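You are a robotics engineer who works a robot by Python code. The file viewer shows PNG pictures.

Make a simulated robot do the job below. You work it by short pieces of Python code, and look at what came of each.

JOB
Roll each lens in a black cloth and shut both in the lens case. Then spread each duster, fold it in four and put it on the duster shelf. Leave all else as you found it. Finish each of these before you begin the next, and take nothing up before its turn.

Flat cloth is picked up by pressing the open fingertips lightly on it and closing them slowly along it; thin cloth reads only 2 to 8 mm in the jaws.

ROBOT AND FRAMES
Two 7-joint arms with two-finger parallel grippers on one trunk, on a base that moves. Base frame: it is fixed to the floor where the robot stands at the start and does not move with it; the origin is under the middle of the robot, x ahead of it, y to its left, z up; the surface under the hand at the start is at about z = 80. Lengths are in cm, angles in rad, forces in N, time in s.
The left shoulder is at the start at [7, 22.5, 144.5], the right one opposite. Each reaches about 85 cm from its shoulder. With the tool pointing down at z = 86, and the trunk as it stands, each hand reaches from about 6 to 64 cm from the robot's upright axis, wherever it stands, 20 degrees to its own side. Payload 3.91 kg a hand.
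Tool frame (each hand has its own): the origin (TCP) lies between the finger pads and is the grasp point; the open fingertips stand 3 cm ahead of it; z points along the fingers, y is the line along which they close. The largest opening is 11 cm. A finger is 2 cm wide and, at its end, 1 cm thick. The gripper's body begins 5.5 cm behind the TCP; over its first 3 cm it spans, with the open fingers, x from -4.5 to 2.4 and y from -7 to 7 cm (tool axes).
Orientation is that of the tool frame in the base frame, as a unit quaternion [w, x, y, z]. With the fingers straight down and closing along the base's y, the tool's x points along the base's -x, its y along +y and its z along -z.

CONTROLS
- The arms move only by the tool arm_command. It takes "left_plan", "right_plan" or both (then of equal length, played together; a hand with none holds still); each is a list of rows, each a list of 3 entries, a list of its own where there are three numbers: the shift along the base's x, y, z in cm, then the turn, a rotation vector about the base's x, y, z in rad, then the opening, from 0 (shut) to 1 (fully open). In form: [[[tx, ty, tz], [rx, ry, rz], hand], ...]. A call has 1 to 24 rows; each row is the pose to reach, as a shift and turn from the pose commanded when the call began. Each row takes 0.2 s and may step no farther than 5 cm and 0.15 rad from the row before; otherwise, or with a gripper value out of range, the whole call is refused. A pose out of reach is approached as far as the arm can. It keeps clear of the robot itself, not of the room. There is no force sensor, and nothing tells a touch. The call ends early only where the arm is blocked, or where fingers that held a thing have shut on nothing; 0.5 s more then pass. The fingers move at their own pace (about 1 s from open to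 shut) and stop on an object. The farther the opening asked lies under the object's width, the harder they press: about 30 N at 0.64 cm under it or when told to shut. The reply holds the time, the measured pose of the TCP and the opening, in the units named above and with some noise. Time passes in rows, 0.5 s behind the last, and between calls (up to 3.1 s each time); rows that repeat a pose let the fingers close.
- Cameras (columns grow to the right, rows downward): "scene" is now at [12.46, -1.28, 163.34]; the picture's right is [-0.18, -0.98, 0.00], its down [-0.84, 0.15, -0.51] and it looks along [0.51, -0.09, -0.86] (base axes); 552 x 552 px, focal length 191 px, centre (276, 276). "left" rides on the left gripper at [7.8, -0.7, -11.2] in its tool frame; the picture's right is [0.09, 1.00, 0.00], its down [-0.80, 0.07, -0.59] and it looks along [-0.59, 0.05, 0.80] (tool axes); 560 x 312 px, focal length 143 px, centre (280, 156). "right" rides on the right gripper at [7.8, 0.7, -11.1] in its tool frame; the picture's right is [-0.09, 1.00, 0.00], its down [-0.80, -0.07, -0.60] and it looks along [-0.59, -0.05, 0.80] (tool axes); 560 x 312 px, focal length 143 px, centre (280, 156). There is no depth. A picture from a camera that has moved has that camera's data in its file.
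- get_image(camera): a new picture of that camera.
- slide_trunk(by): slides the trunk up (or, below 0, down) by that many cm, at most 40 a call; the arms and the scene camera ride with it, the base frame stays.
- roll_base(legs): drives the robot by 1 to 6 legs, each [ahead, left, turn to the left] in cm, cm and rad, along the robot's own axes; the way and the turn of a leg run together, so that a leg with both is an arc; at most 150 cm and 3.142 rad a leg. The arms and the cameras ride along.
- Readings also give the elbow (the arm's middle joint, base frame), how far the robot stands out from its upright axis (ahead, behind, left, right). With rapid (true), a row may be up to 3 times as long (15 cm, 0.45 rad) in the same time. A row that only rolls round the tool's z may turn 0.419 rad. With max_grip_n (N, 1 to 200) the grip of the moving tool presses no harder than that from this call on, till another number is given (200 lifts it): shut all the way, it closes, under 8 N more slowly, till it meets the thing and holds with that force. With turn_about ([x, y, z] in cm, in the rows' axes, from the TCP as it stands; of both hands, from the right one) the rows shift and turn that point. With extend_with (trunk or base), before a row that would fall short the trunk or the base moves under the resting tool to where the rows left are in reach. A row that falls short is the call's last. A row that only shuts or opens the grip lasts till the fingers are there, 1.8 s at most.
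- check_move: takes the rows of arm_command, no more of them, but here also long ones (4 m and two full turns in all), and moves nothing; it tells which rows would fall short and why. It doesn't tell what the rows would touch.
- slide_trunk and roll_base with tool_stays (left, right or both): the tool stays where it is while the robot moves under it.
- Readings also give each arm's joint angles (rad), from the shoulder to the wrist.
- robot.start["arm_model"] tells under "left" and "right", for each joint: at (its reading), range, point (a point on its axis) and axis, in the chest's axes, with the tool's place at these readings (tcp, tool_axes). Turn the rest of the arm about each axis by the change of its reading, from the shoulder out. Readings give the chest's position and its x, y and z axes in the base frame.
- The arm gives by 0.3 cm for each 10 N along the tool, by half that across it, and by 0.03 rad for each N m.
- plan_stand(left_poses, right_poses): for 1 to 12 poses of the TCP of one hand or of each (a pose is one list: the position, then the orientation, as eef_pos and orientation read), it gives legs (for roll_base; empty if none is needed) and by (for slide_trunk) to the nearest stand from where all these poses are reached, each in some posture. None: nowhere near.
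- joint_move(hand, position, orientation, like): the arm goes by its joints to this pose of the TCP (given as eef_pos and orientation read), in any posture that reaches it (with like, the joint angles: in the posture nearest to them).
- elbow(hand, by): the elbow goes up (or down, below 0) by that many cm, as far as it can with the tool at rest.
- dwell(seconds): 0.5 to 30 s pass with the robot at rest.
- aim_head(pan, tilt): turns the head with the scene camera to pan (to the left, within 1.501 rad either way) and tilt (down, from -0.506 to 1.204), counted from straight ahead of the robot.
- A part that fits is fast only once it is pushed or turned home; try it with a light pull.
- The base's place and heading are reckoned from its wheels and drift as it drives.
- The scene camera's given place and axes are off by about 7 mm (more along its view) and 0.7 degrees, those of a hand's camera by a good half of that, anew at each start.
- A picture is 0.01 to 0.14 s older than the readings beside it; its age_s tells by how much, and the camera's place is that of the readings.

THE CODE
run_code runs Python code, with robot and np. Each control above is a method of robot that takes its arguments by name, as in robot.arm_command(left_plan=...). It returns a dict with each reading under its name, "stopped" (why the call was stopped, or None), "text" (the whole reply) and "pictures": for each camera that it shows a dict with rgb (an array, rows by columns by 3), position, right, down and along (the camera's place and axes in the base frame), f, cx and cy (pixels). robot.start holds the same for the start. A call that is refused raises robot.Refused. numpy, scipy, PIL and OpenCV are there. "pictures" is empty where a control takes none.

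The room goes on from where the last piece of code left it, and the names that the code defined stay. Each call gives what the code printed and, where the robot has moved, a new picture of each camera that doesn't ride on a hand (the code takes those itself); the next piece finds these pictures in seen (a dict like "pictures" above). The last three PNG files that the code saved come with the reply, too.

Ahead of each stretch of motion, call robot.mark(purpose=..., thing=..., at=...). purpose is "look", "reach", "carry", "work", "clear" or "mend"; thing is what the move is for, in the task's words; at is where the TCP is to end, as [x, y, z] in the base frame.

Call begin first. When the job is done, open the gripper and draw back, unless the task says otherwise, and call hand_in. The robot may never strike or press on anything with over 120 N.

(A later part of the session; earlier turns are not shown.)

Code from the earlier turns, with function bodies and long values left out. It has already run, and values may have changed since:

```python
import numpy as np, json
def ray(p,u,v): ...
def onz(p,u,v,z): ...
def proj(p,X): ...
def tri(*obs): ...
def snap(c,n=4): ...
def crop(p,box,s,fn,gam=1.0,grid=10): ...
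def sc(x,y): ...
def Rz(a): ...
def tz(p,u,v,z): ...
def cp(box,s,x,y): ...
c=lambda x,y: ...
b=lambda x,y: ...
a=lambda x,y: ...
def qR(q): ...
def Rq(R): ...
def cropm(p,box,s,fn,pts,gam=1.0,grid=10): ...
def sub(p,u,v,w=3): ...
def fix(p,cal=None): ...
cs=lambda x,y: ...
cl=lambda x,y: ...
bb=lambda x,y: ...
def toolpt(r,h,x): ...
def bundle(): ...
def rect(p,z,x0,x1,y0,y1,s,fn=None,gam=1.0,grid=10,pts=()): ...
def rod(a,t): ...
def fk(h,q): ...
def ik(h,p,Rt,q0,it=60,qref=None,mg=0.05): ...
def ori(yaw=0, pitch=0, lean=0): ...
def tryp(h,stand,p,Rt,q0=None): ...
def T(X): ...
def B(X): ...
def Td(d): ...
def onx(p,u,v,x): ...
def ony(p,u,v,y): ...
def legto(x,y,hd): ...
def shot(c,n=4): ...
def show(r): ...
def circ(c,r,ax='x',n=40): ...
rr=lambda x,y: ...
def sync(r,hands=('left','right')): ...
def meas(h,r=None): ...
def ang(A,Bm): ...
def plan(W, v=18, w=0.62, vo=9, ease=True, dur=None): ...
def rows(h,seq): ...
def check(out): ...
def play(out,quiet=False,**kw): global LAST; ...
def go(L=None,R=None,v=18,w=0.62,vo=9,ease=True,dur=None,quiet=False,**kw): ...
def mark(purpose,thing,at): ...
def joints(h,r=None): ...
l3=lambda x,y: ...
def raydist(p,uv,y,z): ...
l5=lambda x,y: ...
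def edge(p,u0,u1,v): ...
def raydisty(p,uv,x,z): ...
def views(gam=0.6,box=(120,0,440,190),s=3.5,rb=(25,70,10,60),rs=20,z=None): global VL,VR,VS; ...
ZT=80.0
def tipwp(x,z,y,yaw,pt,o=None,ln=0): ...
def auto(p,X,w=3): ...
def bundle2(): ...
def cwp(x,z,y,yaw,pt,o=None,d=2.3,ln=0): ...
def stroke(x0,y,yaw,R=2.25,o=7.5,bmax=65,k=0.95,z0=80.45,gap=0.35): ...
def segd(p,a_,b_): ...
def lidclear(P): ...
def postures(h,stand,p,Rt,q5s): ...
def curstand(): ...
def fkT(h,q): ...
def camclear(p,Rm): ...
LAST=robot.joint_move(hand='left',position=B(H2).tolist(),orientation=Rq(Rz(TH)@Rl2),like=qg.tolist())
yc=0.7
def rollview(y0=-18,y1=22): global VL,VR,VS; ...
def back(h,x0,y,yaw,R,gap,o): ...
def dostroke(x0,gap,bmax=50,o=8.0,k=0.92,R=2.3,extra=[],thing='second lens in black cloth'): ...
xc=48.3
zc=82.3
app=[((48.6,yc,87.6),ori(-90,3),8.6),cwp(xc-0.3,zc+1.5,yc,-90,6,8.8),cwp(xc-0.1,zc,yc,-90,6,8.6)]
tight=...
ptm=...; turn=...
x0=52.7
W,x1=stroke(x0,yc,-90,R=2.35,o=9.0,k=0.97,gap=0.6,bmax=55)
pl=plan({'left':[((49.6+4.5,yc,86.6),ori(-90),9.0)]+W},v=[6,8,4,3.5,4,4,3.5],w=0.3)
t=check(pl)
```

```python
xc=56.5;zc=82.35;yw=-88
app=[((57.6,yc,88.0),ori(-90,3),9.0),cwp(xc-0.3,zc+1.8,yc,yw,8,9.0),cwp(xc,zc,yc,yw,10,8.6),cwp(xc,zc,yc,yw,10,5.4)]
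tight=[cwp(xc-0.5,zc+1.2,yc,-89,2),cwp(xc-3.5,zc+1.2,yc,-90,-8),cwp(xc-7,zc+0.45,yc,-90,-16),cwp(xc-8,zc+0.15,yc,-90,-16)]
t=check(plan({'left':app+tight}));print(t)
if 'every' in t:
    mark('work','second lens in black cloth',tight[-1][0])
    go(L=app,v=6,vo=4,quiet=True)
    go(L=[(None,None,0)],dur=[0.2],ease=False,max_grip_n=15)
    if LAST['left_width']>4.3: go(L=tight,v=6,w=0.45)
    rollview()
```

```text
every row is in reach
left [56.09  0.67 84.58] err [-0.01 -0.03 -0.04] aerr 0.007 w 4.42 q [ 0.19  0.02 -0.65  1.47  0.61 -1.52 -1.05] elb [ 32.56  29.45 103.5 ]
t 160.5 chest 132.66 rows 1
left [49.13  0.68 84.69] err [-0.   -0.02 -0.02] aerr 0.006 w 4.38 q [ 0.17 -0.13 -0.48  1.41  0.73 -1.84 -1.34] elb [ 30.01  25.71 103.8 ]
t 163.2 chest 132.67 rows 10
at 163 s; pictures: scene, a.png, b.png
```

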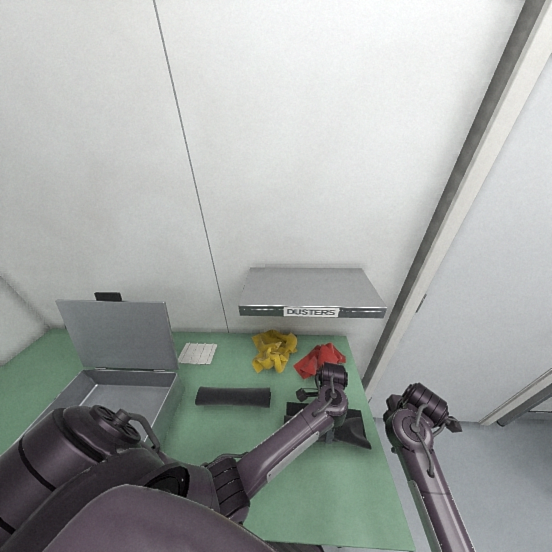

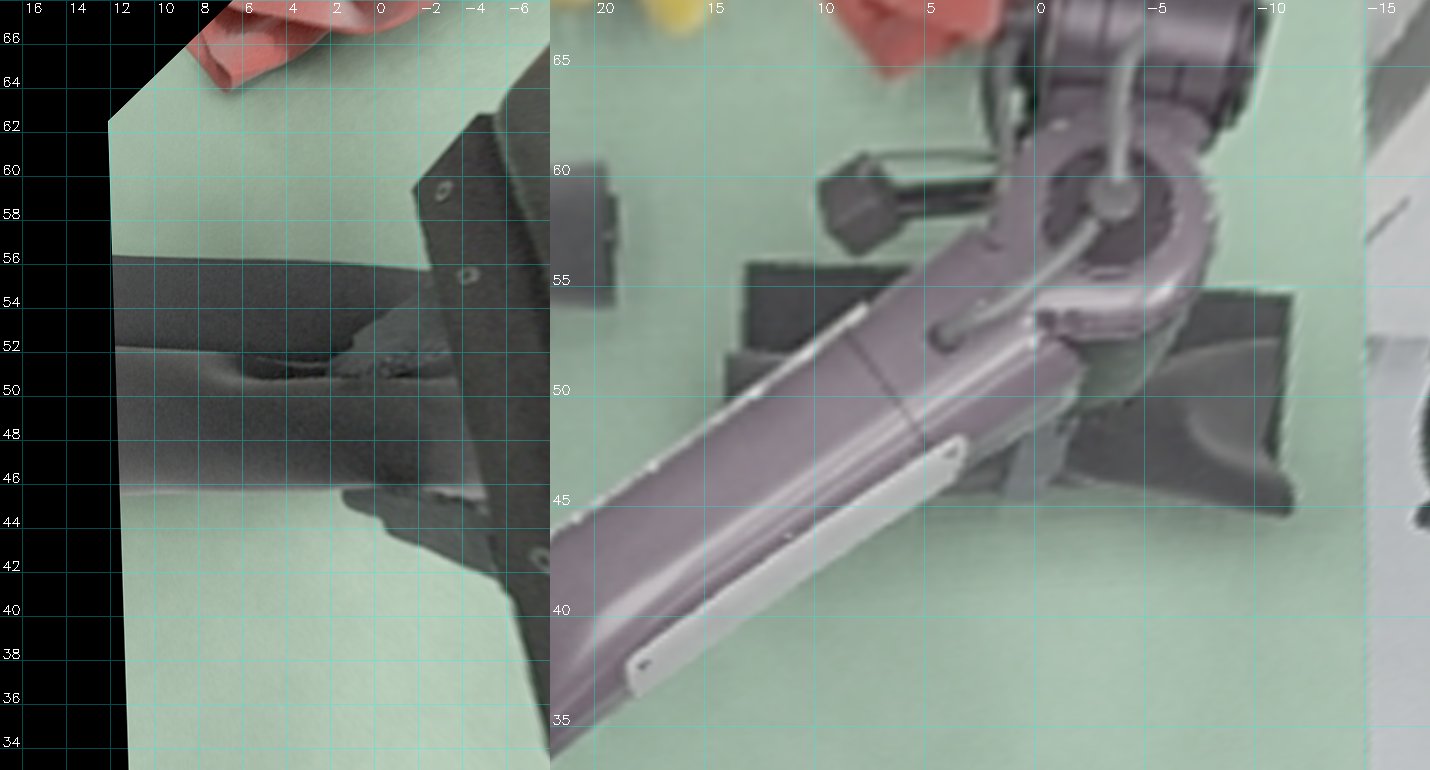

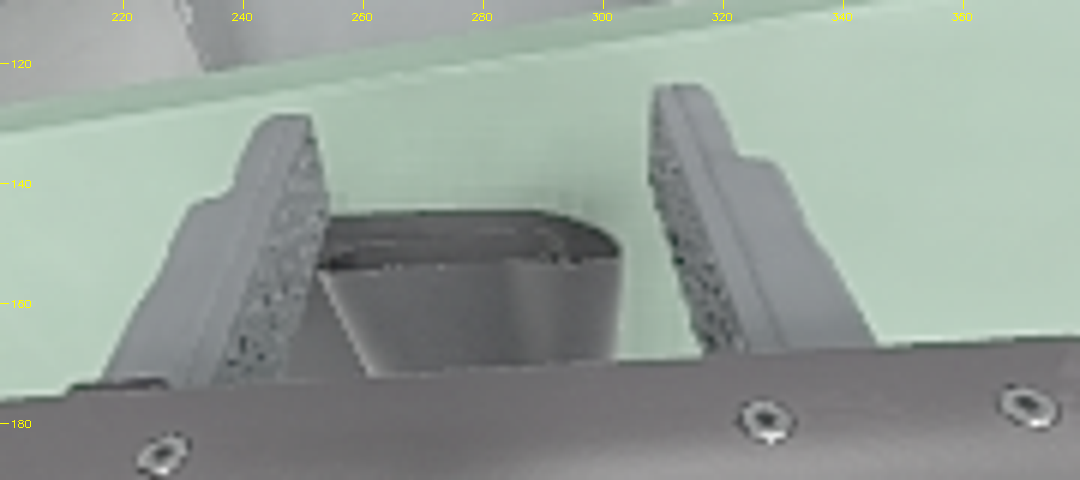

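```python
x0=48.3
mark('work','second lens in black cloth',(55.5,yc,87.2))
go(L=[cwp(48.5,zc+0.15,yc,-90,-16,6.0)],dur=[0.2],ease=False,quiet=True)
W,x1=stroke(x0,yc,-90,R=2.35,o=9.0,k=0.9,gap=0.9,bmax=58);print(x1)
pl=plan({'left':[cwp(48.9,83.0,yc,-90,-8,8.4)]+W},v=[5,5,4,3.5,4,4,3.5],vo=5);t=check(pl);print(t)
if 'every' in t: play(pl);rollview()
```

```text
52.195995393421434
every row is in reach
left [55.46  0.73 87.31] err [ 0.01  0.03 -0.08] aerr 0.006 w 8.99 q [ 0.24 -0.03 -0.58  1.47  0.71 -1.72 -1.25] elb [ 33.28  27.47 104.  ]
t 167.8 chest 132.67 rows 17
at 168 s; pictures: scene, a.png, b.png
```

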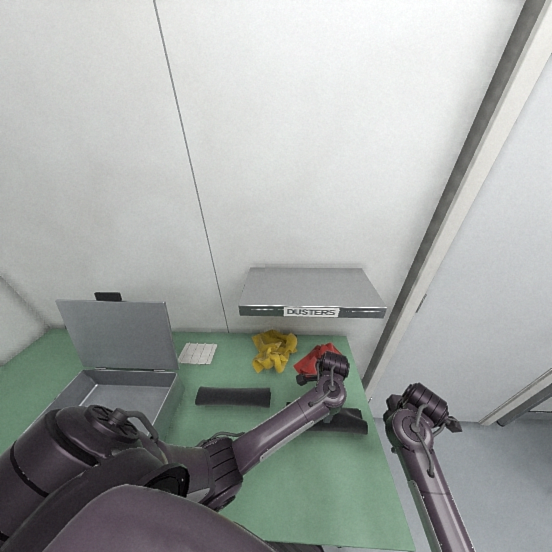

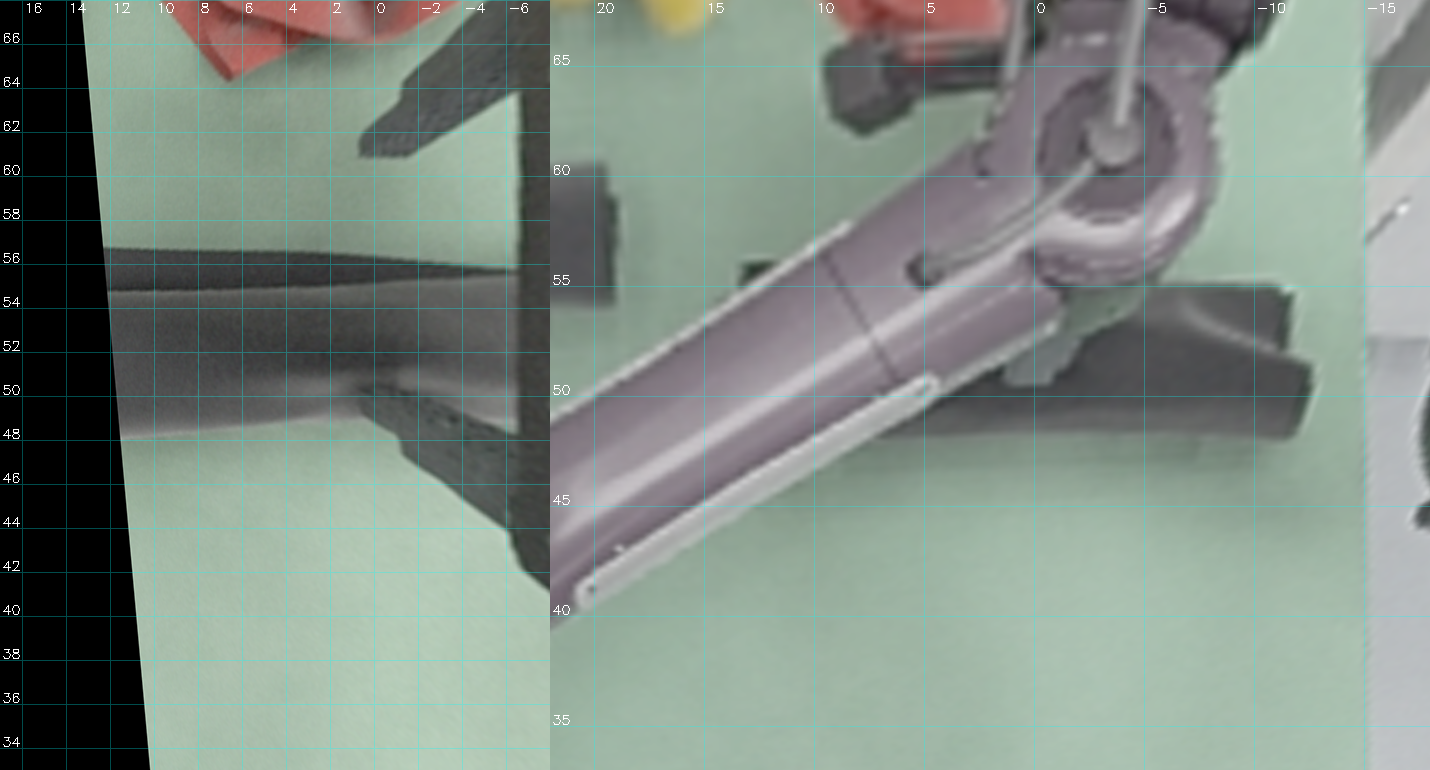

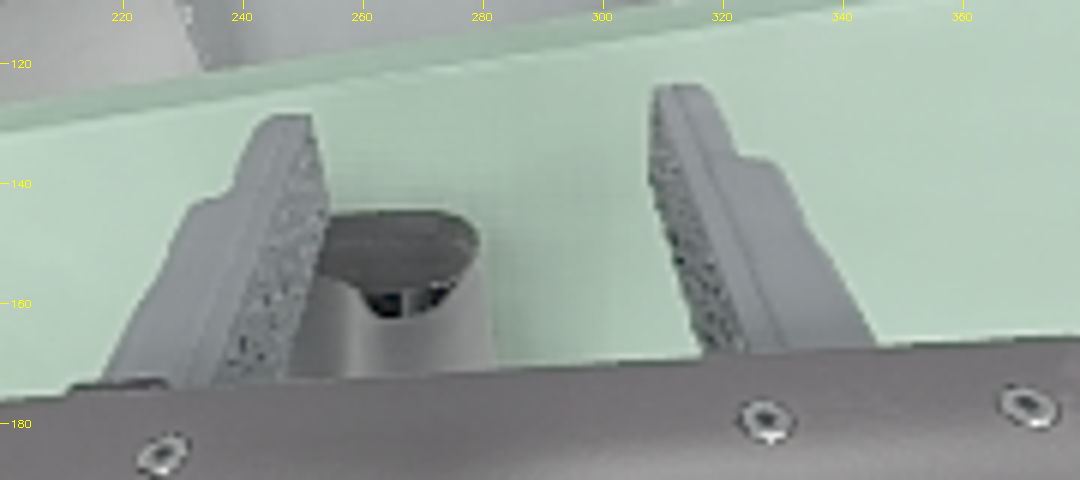

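```python
x0=52.1
W,x1=stroke(x0,yc,-90,R=2.35,o=9.0,k=0.92,gap=1.15,bmax=56);print(x1)
mark('work','second lens in black cloth',W[-1][0])
Rm=ori(-90)
pl=plan({'left':[((49.8+4.5,yc,87.7),Rm,9.0),((48.55+4.5,yc,86.6),Rm,9.0)]+W},v=[6,7,8,4,3.5,4,4,3.5]);t=check(pl);print(t)
if 'every' in t: play(pl);rollview()
```

```text
56.00710503197457
every row is in reach
left [59.19  0.67 87.28] err [-0.   -0.03 -0.07] aerr 0.007 w 8.99 q [ 0.3  -0.07 -0.47  1.36  0.63 -1.69 -1.27] elb [ 34.53  25.74 104.7 ]
t 171.6 chest 132.67 rows 17
at 172 s; pictures: scene, a.png, b.png
```

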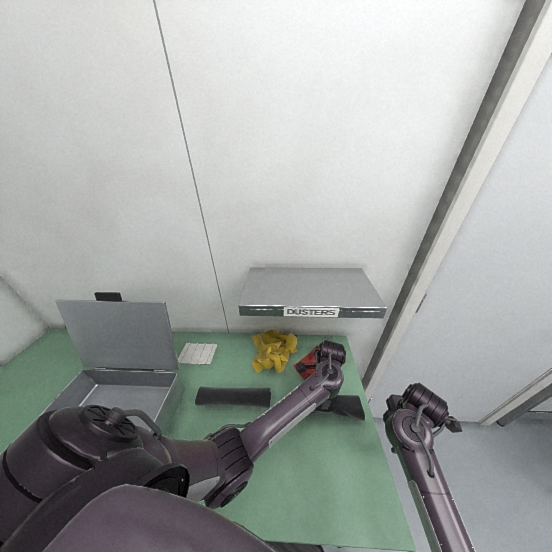

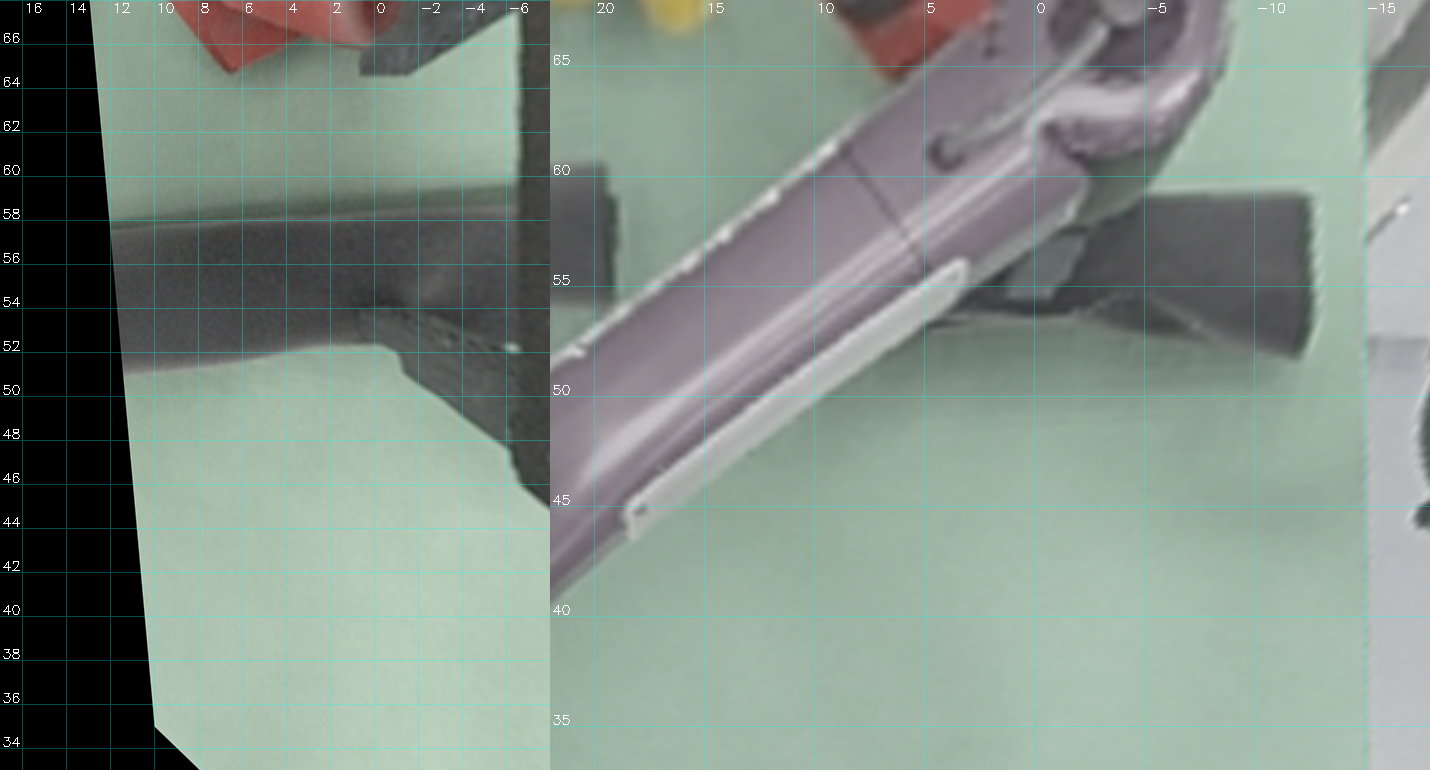

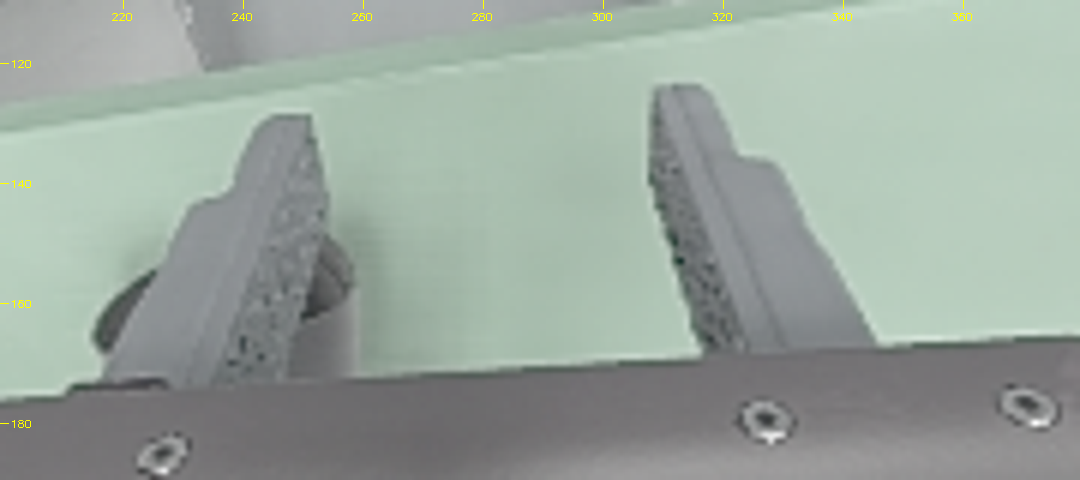

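```python
xc=55.7;zc=82.35;yw=-87
app=[((57.2,yc,88.0),ori(-89,3),9.0),cwp(xc-0.3,zc+1.8,yc,yw,9,8.8),cwp(xc,zc-0.1,yc,yw,10,8.2),cwp(xc,zc-0.1,yc,yw,10,5.5)]
lift=[cwp(xc-0.5,zc+1.5,yc,-88,7),cwp(xc-4,zc+5,yc+1,-90,0)]
t=check(plan({'left':app+lift}));print(t)
if 'every' in t:
    mark('reach','rolled second lens',app[-1][0])
    go(L=app,v=6,vo=4,quiet=True)
    go(L=[(None,None,0)],dur=[0.2],ease=False,max_grip_n=18)
    mark('carry','rolled second lens',(52,69.8,85))
    if LAST['left_width']>4.3: go(L=lift,v=8,w=0.45)
    views(rb=(35,71,-18,22),rs=24,z=87)
```

```text
every row is in reach
left [55.28  0.74 84.47] err [-0.02  0.04 -0.05] aerr 0.003 w 4.42 q [ 0.19  0.01 -0.68  1.46  0.79 -1.51 -1.19] elb [ 32.1   29.02 103.5 ]
t 176.1 chest 132.67 rows 1
left [51.74  1.74 89.6 ] err [ 0.04  0.04 -0.05] aerr 0.004 w 4.35 q [ 0.2   0.07 -0.7   1.65  0.77 -1.83 -1.19] elb [ 33.26  30.56 103.6 ]
t 178.2 chest 132.67 rows 7
at 178 s; pictures: scene, a.png, b.png, c.png
```

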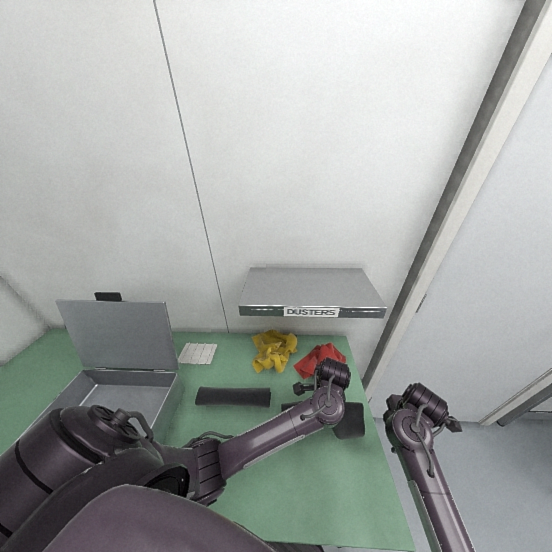

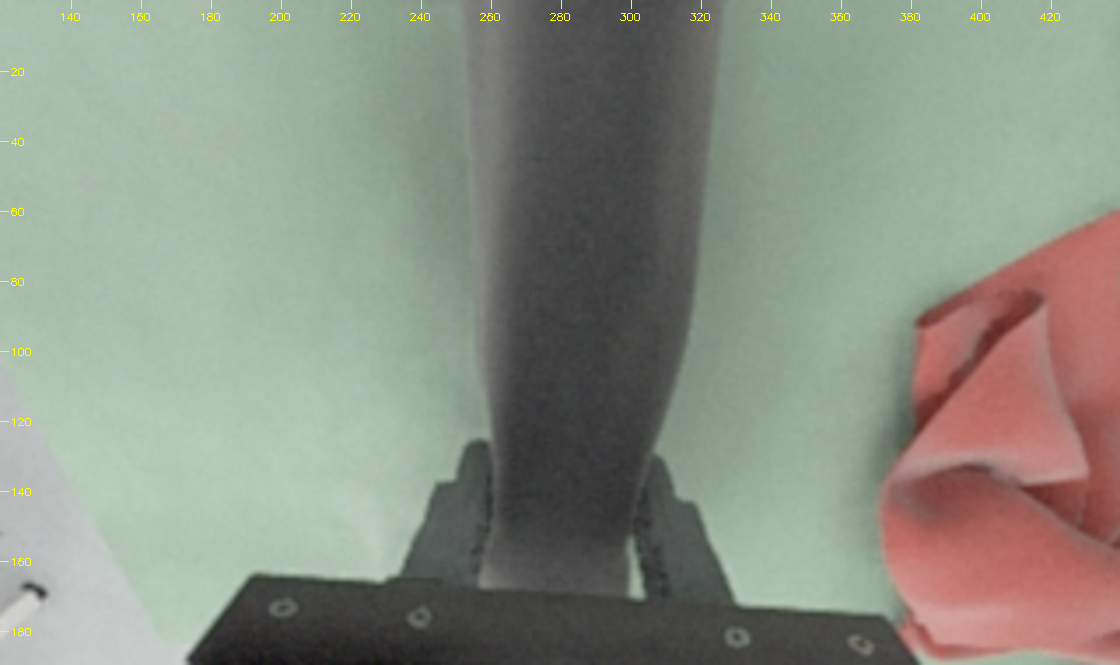

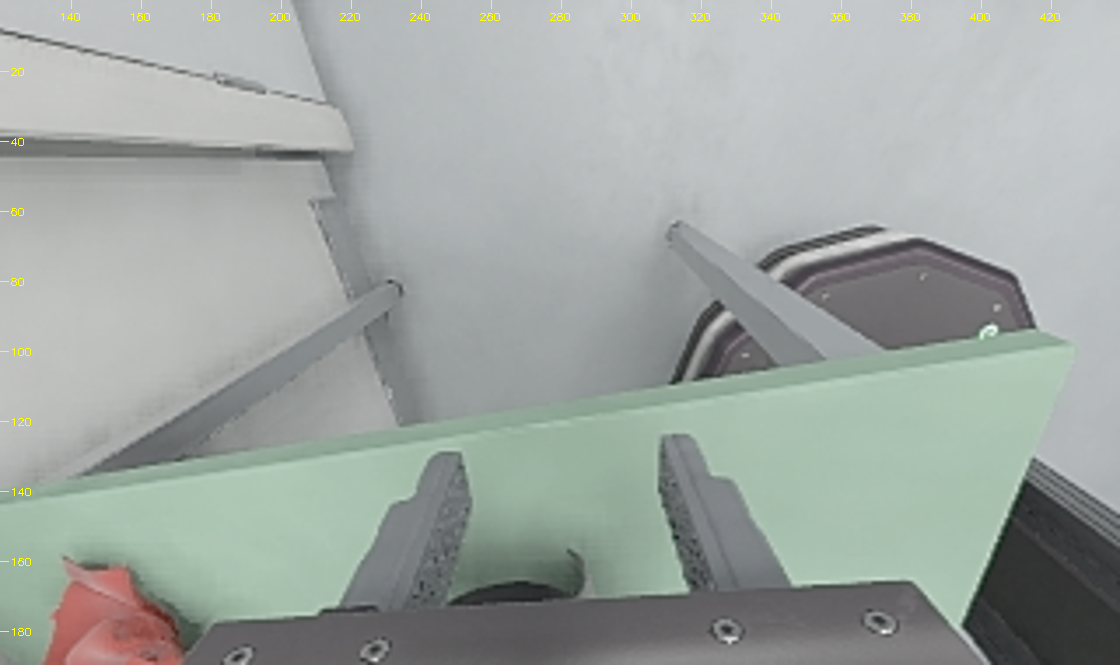

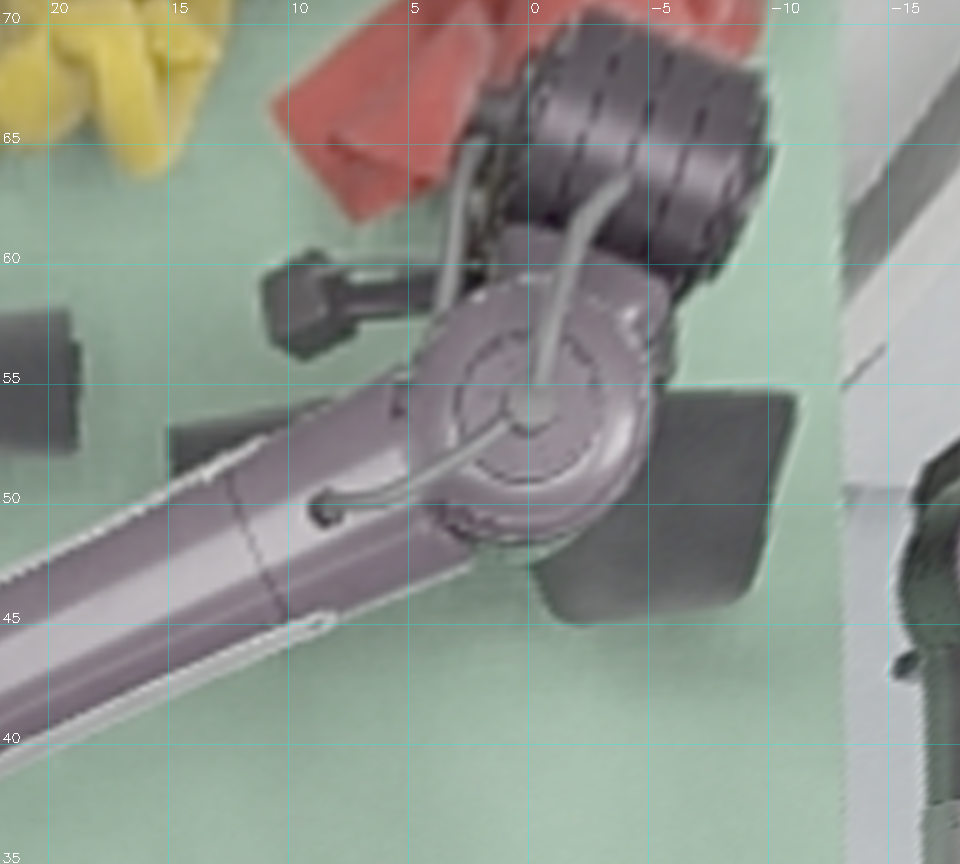

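```python
up=LAST['trunk travel left (down, up)'][1]
LAST=robot.slide_trunk(by=up-0.2)
LAST=robot.roll_base(legs=[legto(10.3,17,0)]);sync(LAST);show(LAST)
LAST=robot.aim_head(pan=0.25,tilt=0.58)
VS=shot('scene',6);rect(VS,ZT,20,95,-25,95,10,'a.png',grid=5);rect(VS,90,28,66,45,95,22,'b.png',grid=2)
VR=shot('right');crop(VR,(0,0,560,312),2,'c.png',gam=0.6,grid=50)
```

```text
left [ 54.08  22.21 101.22] z [ 0.  0. -1.] x [-0.43  0.9  -0.  ] w 4.35 q [ 0.21  0.07 -0.72  1.65  0.81 -1.83 -1.21] elb [ 25.18  40.46 115.2 ]
right [ 57.8    3.25 100.59] z [ 0.04  0.02 -1.  ] x [ 0.35 -0.94 -0.01] w 6.05 q [ 0.18  0.07 -0.46  1.62  0.85 -1.76 -2.33] elb [ 24.22  -6.62 115.1 ]
t 186.3 base [10.47 16.9 ] -0.009 chest z 144.28 stopped None
at 187 s; pictures: scene, a.png, b.png, c.png
```

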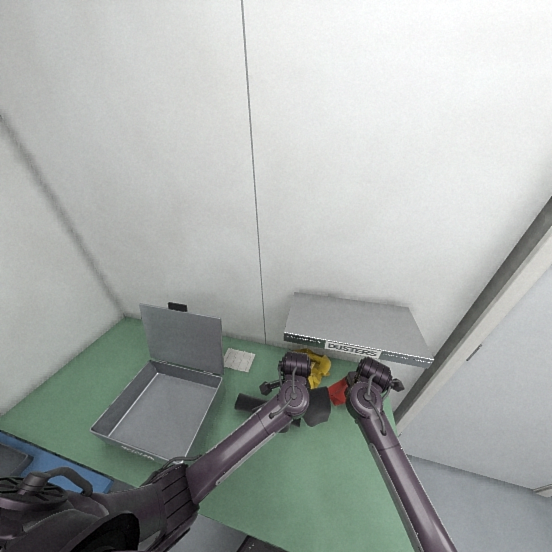

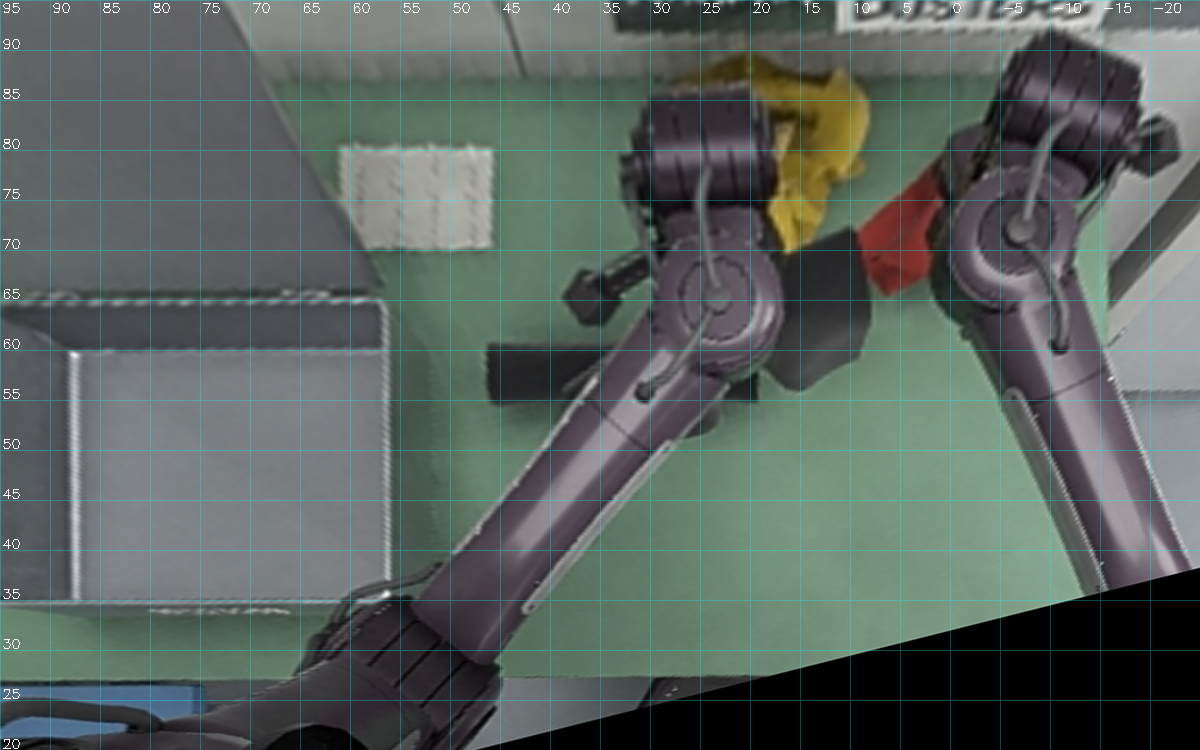

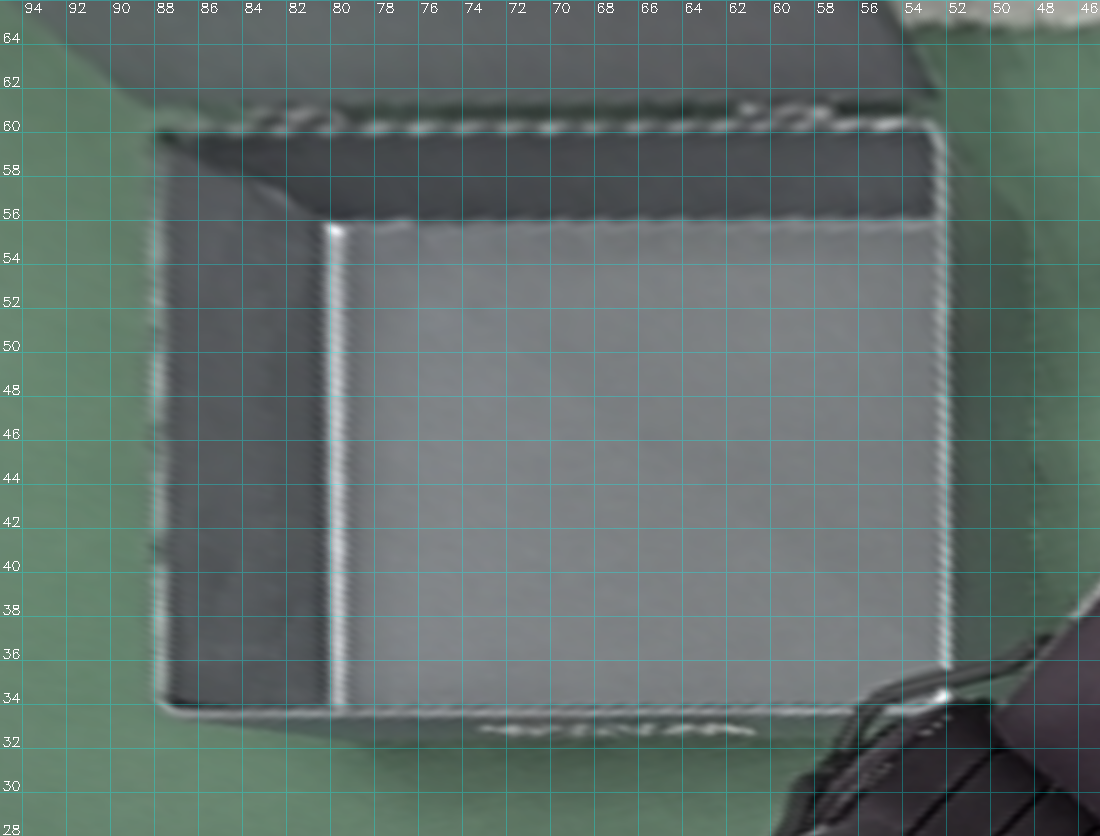

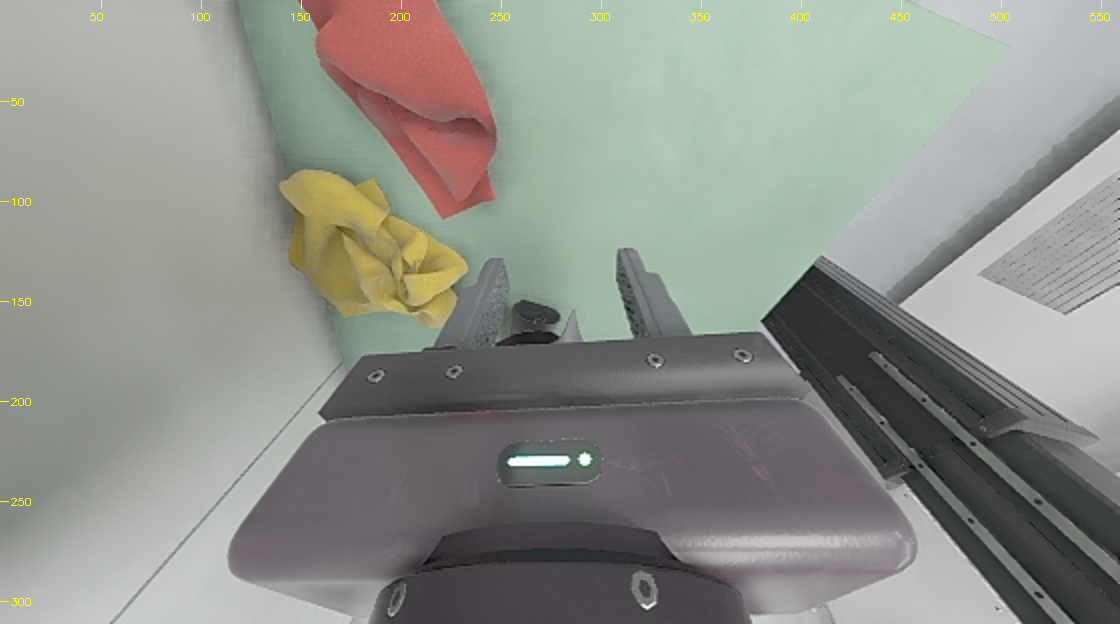

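```python
crop(VS,(230,380,350,450),9,'a.png',gam=0.5);crop(VR,(240,140,310,180),14,'b.png',gam=0.5)
yk=70.0
carry=[((52,36,102),ori(-78,4),0),((51,58,102),ori(-90,4),0),((52,yk,99),ori(-90,4),0),cwp(54.0,88.5,yk,-90,4),cwp(53.3,86,yk,-90,0),cwp(51.2,83.5,yk,-90,-5),cwp(50.2,82.9,yk,-90,-8)]
print(check(plan({'left':carry})))
```

```text
every row is in reach
at 187 s; pictures: scene, a.png, b.png
```

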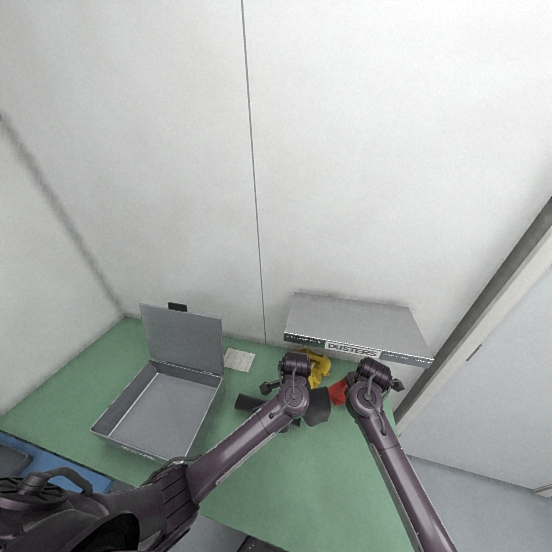

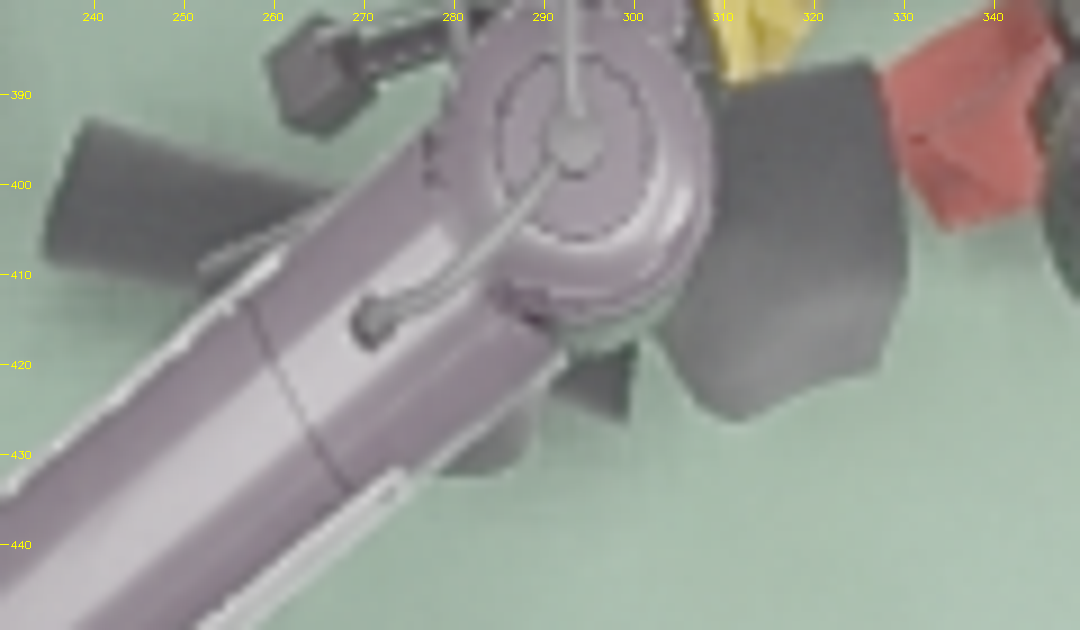

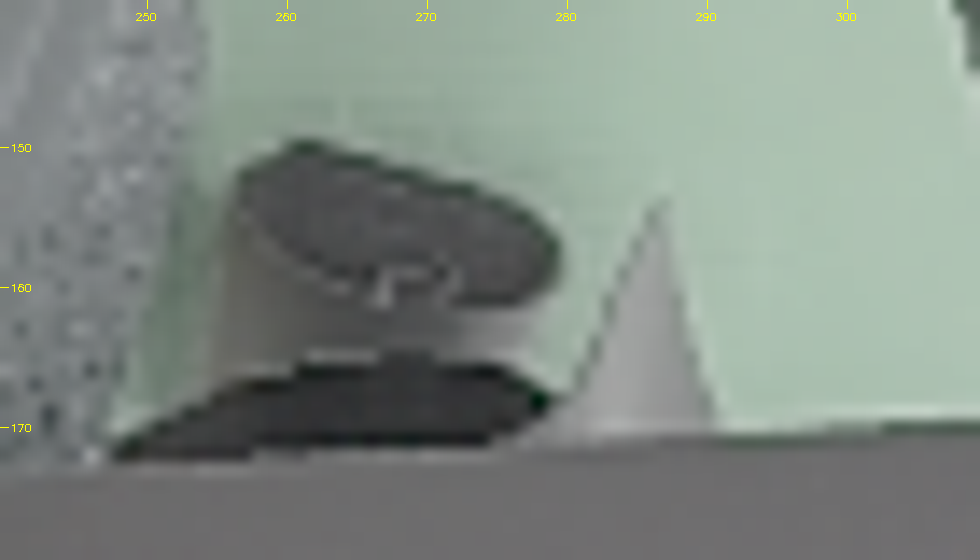

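```python
X,e=tri((VS,327.3,420.7),(VR,287,153.6));print(T(X),e)
if T(X)[2]>90.5:
    mark('carry','rolled second lens',carry[-1][0])
    go(L=carry[:4],v=[22,24,16,14])
    VS=shot('scene',4);VL=shot('left',3);VR=shot('right',3)
    rect(VS,88,28,66,45,95,22,'a.png',gam=0.6,grid=2);crop(VL,(0,0,560,200),2.2,'b.png',gam=0.7,grid=20)
```

```text
[55.06 10.44 90.72] [array([0.1, 0.1]), array([-0.2,  0.1])]
left [53.8  70.02 90.82] err [-0.04  0.02  0.03] aerr 0.005 w 4.35 q [ 0.28  0.14  0.75  1.16  0.25 -1.4  -2.57] elb [ 27.17  44.93 116.3 ]
t 192.0 chest 144.31 rows 18
at 192 s; pictures: scene, a.png, b.png
```

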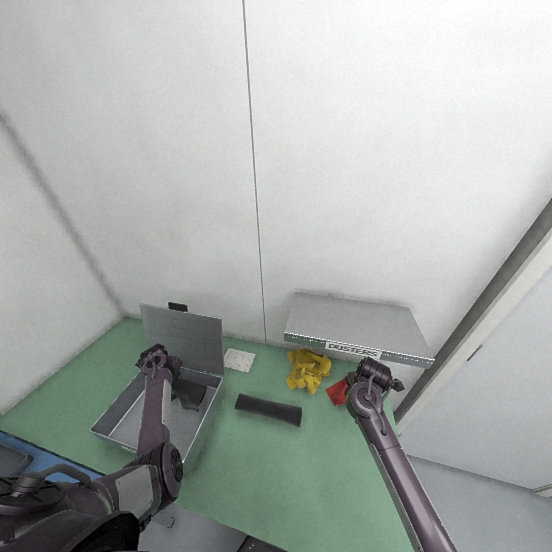

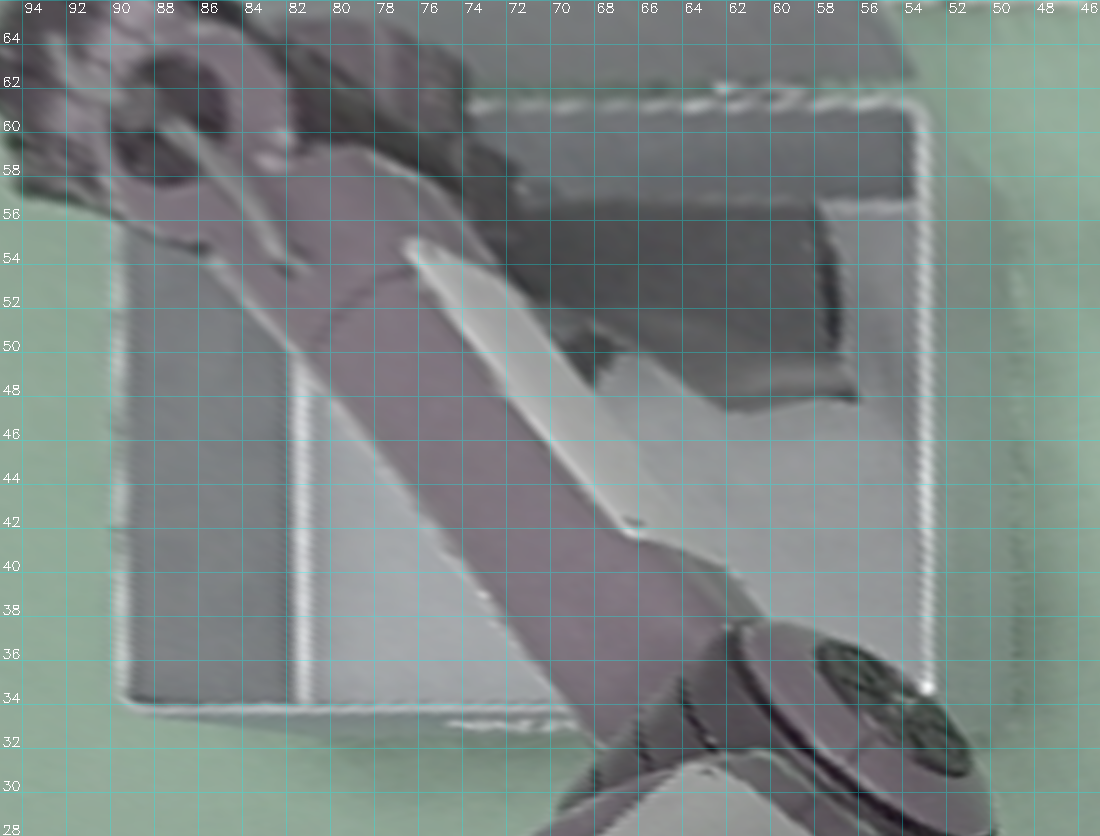

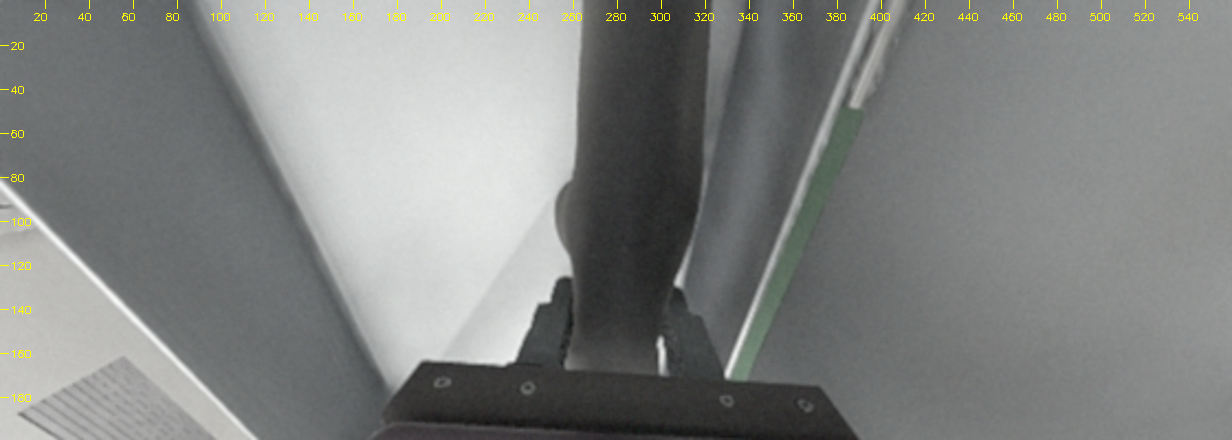

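```python
down=[cwp(52,87.9,yk,-90,3),cwp(49.3,86.2,yk,-90,-2),cwp(47.2,84.0,yk,-90,-8),cwp(46.3,83.0,yk,-90,-12),cwp(46.2,82.65,yk,-90,-13)]
pl=plan({'left':down},v=[6,6,6,4,3]);t=check(pl);print(t)
if 'every' in t:
    mark('carry','rolled second lens',down[-1][0])
    play(pl)
    VS=shot('scene',4);VL=shot('left',3)
    rect(VS,82.5,30,62,48,92,24,'a.png',gam=0.6,grid=2);rect(VL,82.5,34,62,60,86,30,'b.png',gam=0.6,grid=2)
```

```text
every row is in reach
left [46.86 70.01 85.26] err [0.14 0.01 0.37] aerr 0.004 w 4.35 q [ 0.21  0.25  0.58  0.94  0.28 -1.43 -2.47] elb [ 25.36  48.06 116.6 ]
t 194.7 chest 144.32 rows 12
at 195 s; pictures: scene, a.png, b.png
```

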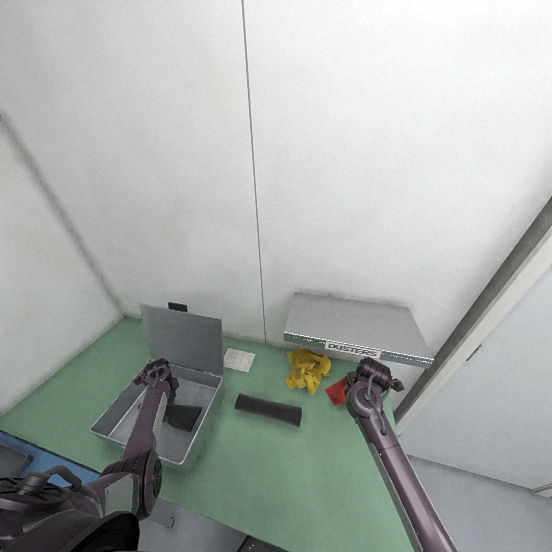

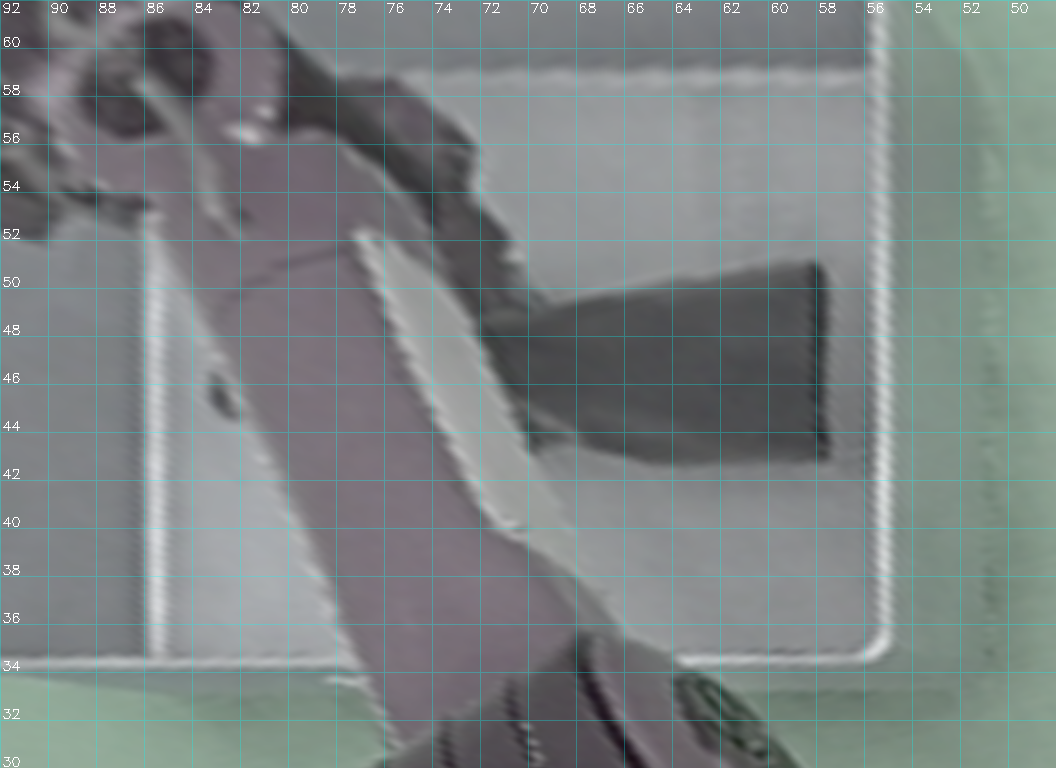

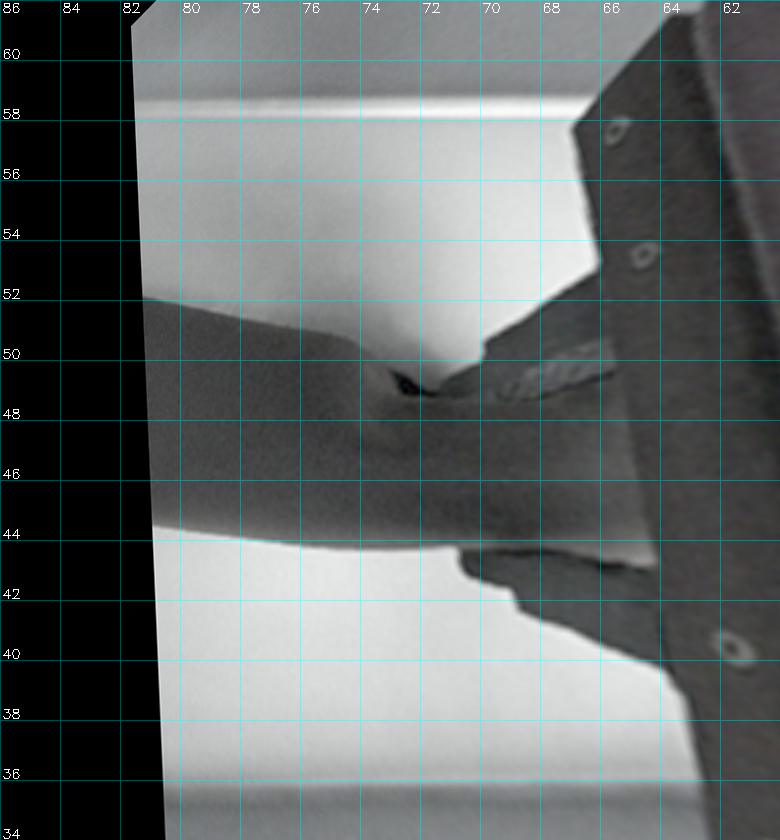

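```python
mark('work','rolled second lens',(53,yk,88))
go(L=[cwp(46.3,83.0,yk,-90,-13,5.9)],dur=[0.2],ease=False,quiet=True)
W,x1=stroke(46.2,yk,-90,R=2.35,o=8.0,k=0.95,gap=0.9,bmax=58);print(x1)
W=[(np.array(p)+[0,0,0.55],Rm,o) for p,Rm,o in W]
pl=plan({'left':[cwp(46.8,83.5,yk,-90,-6,7.8)]+W+[((52.5,yk,91),ori(-90,2),8.0),((51,yk-2,96),ori(-90,3),8.0)]},v=[5,5,4,3.5,4,4,3.5,8,14],vo=5);t=check(pl);print(t)
if 'every' in t:
    play(pl)
    VS=shot('scene',4);VL=shot('left',3)
    rect(VS,82.5,30,62,48,92,24,'a.png',gam=0.6,grid=2);rect(VL,82.5,34,62,52,88,26,'b.png',gam=0.6,grid=2);rect(VS,82.3,48,68,14,50,26,'c.png',gam=0.6,grid=2)
```

```text
50.31243958194485
every row is in reach
left [50.9  67.9  96.04] err [-0.1  -0.1   0.04] aerr 0.004 w 7.84 q [ 0.14  0.09  0.7   1.47  0.25 -1.59 -2.52] elb [ 23.37  43.36 115.  ]
t 199.9 chest 144.27 rows 20
at 200 s; pictures: scene, a.png, b.png, c.png
```

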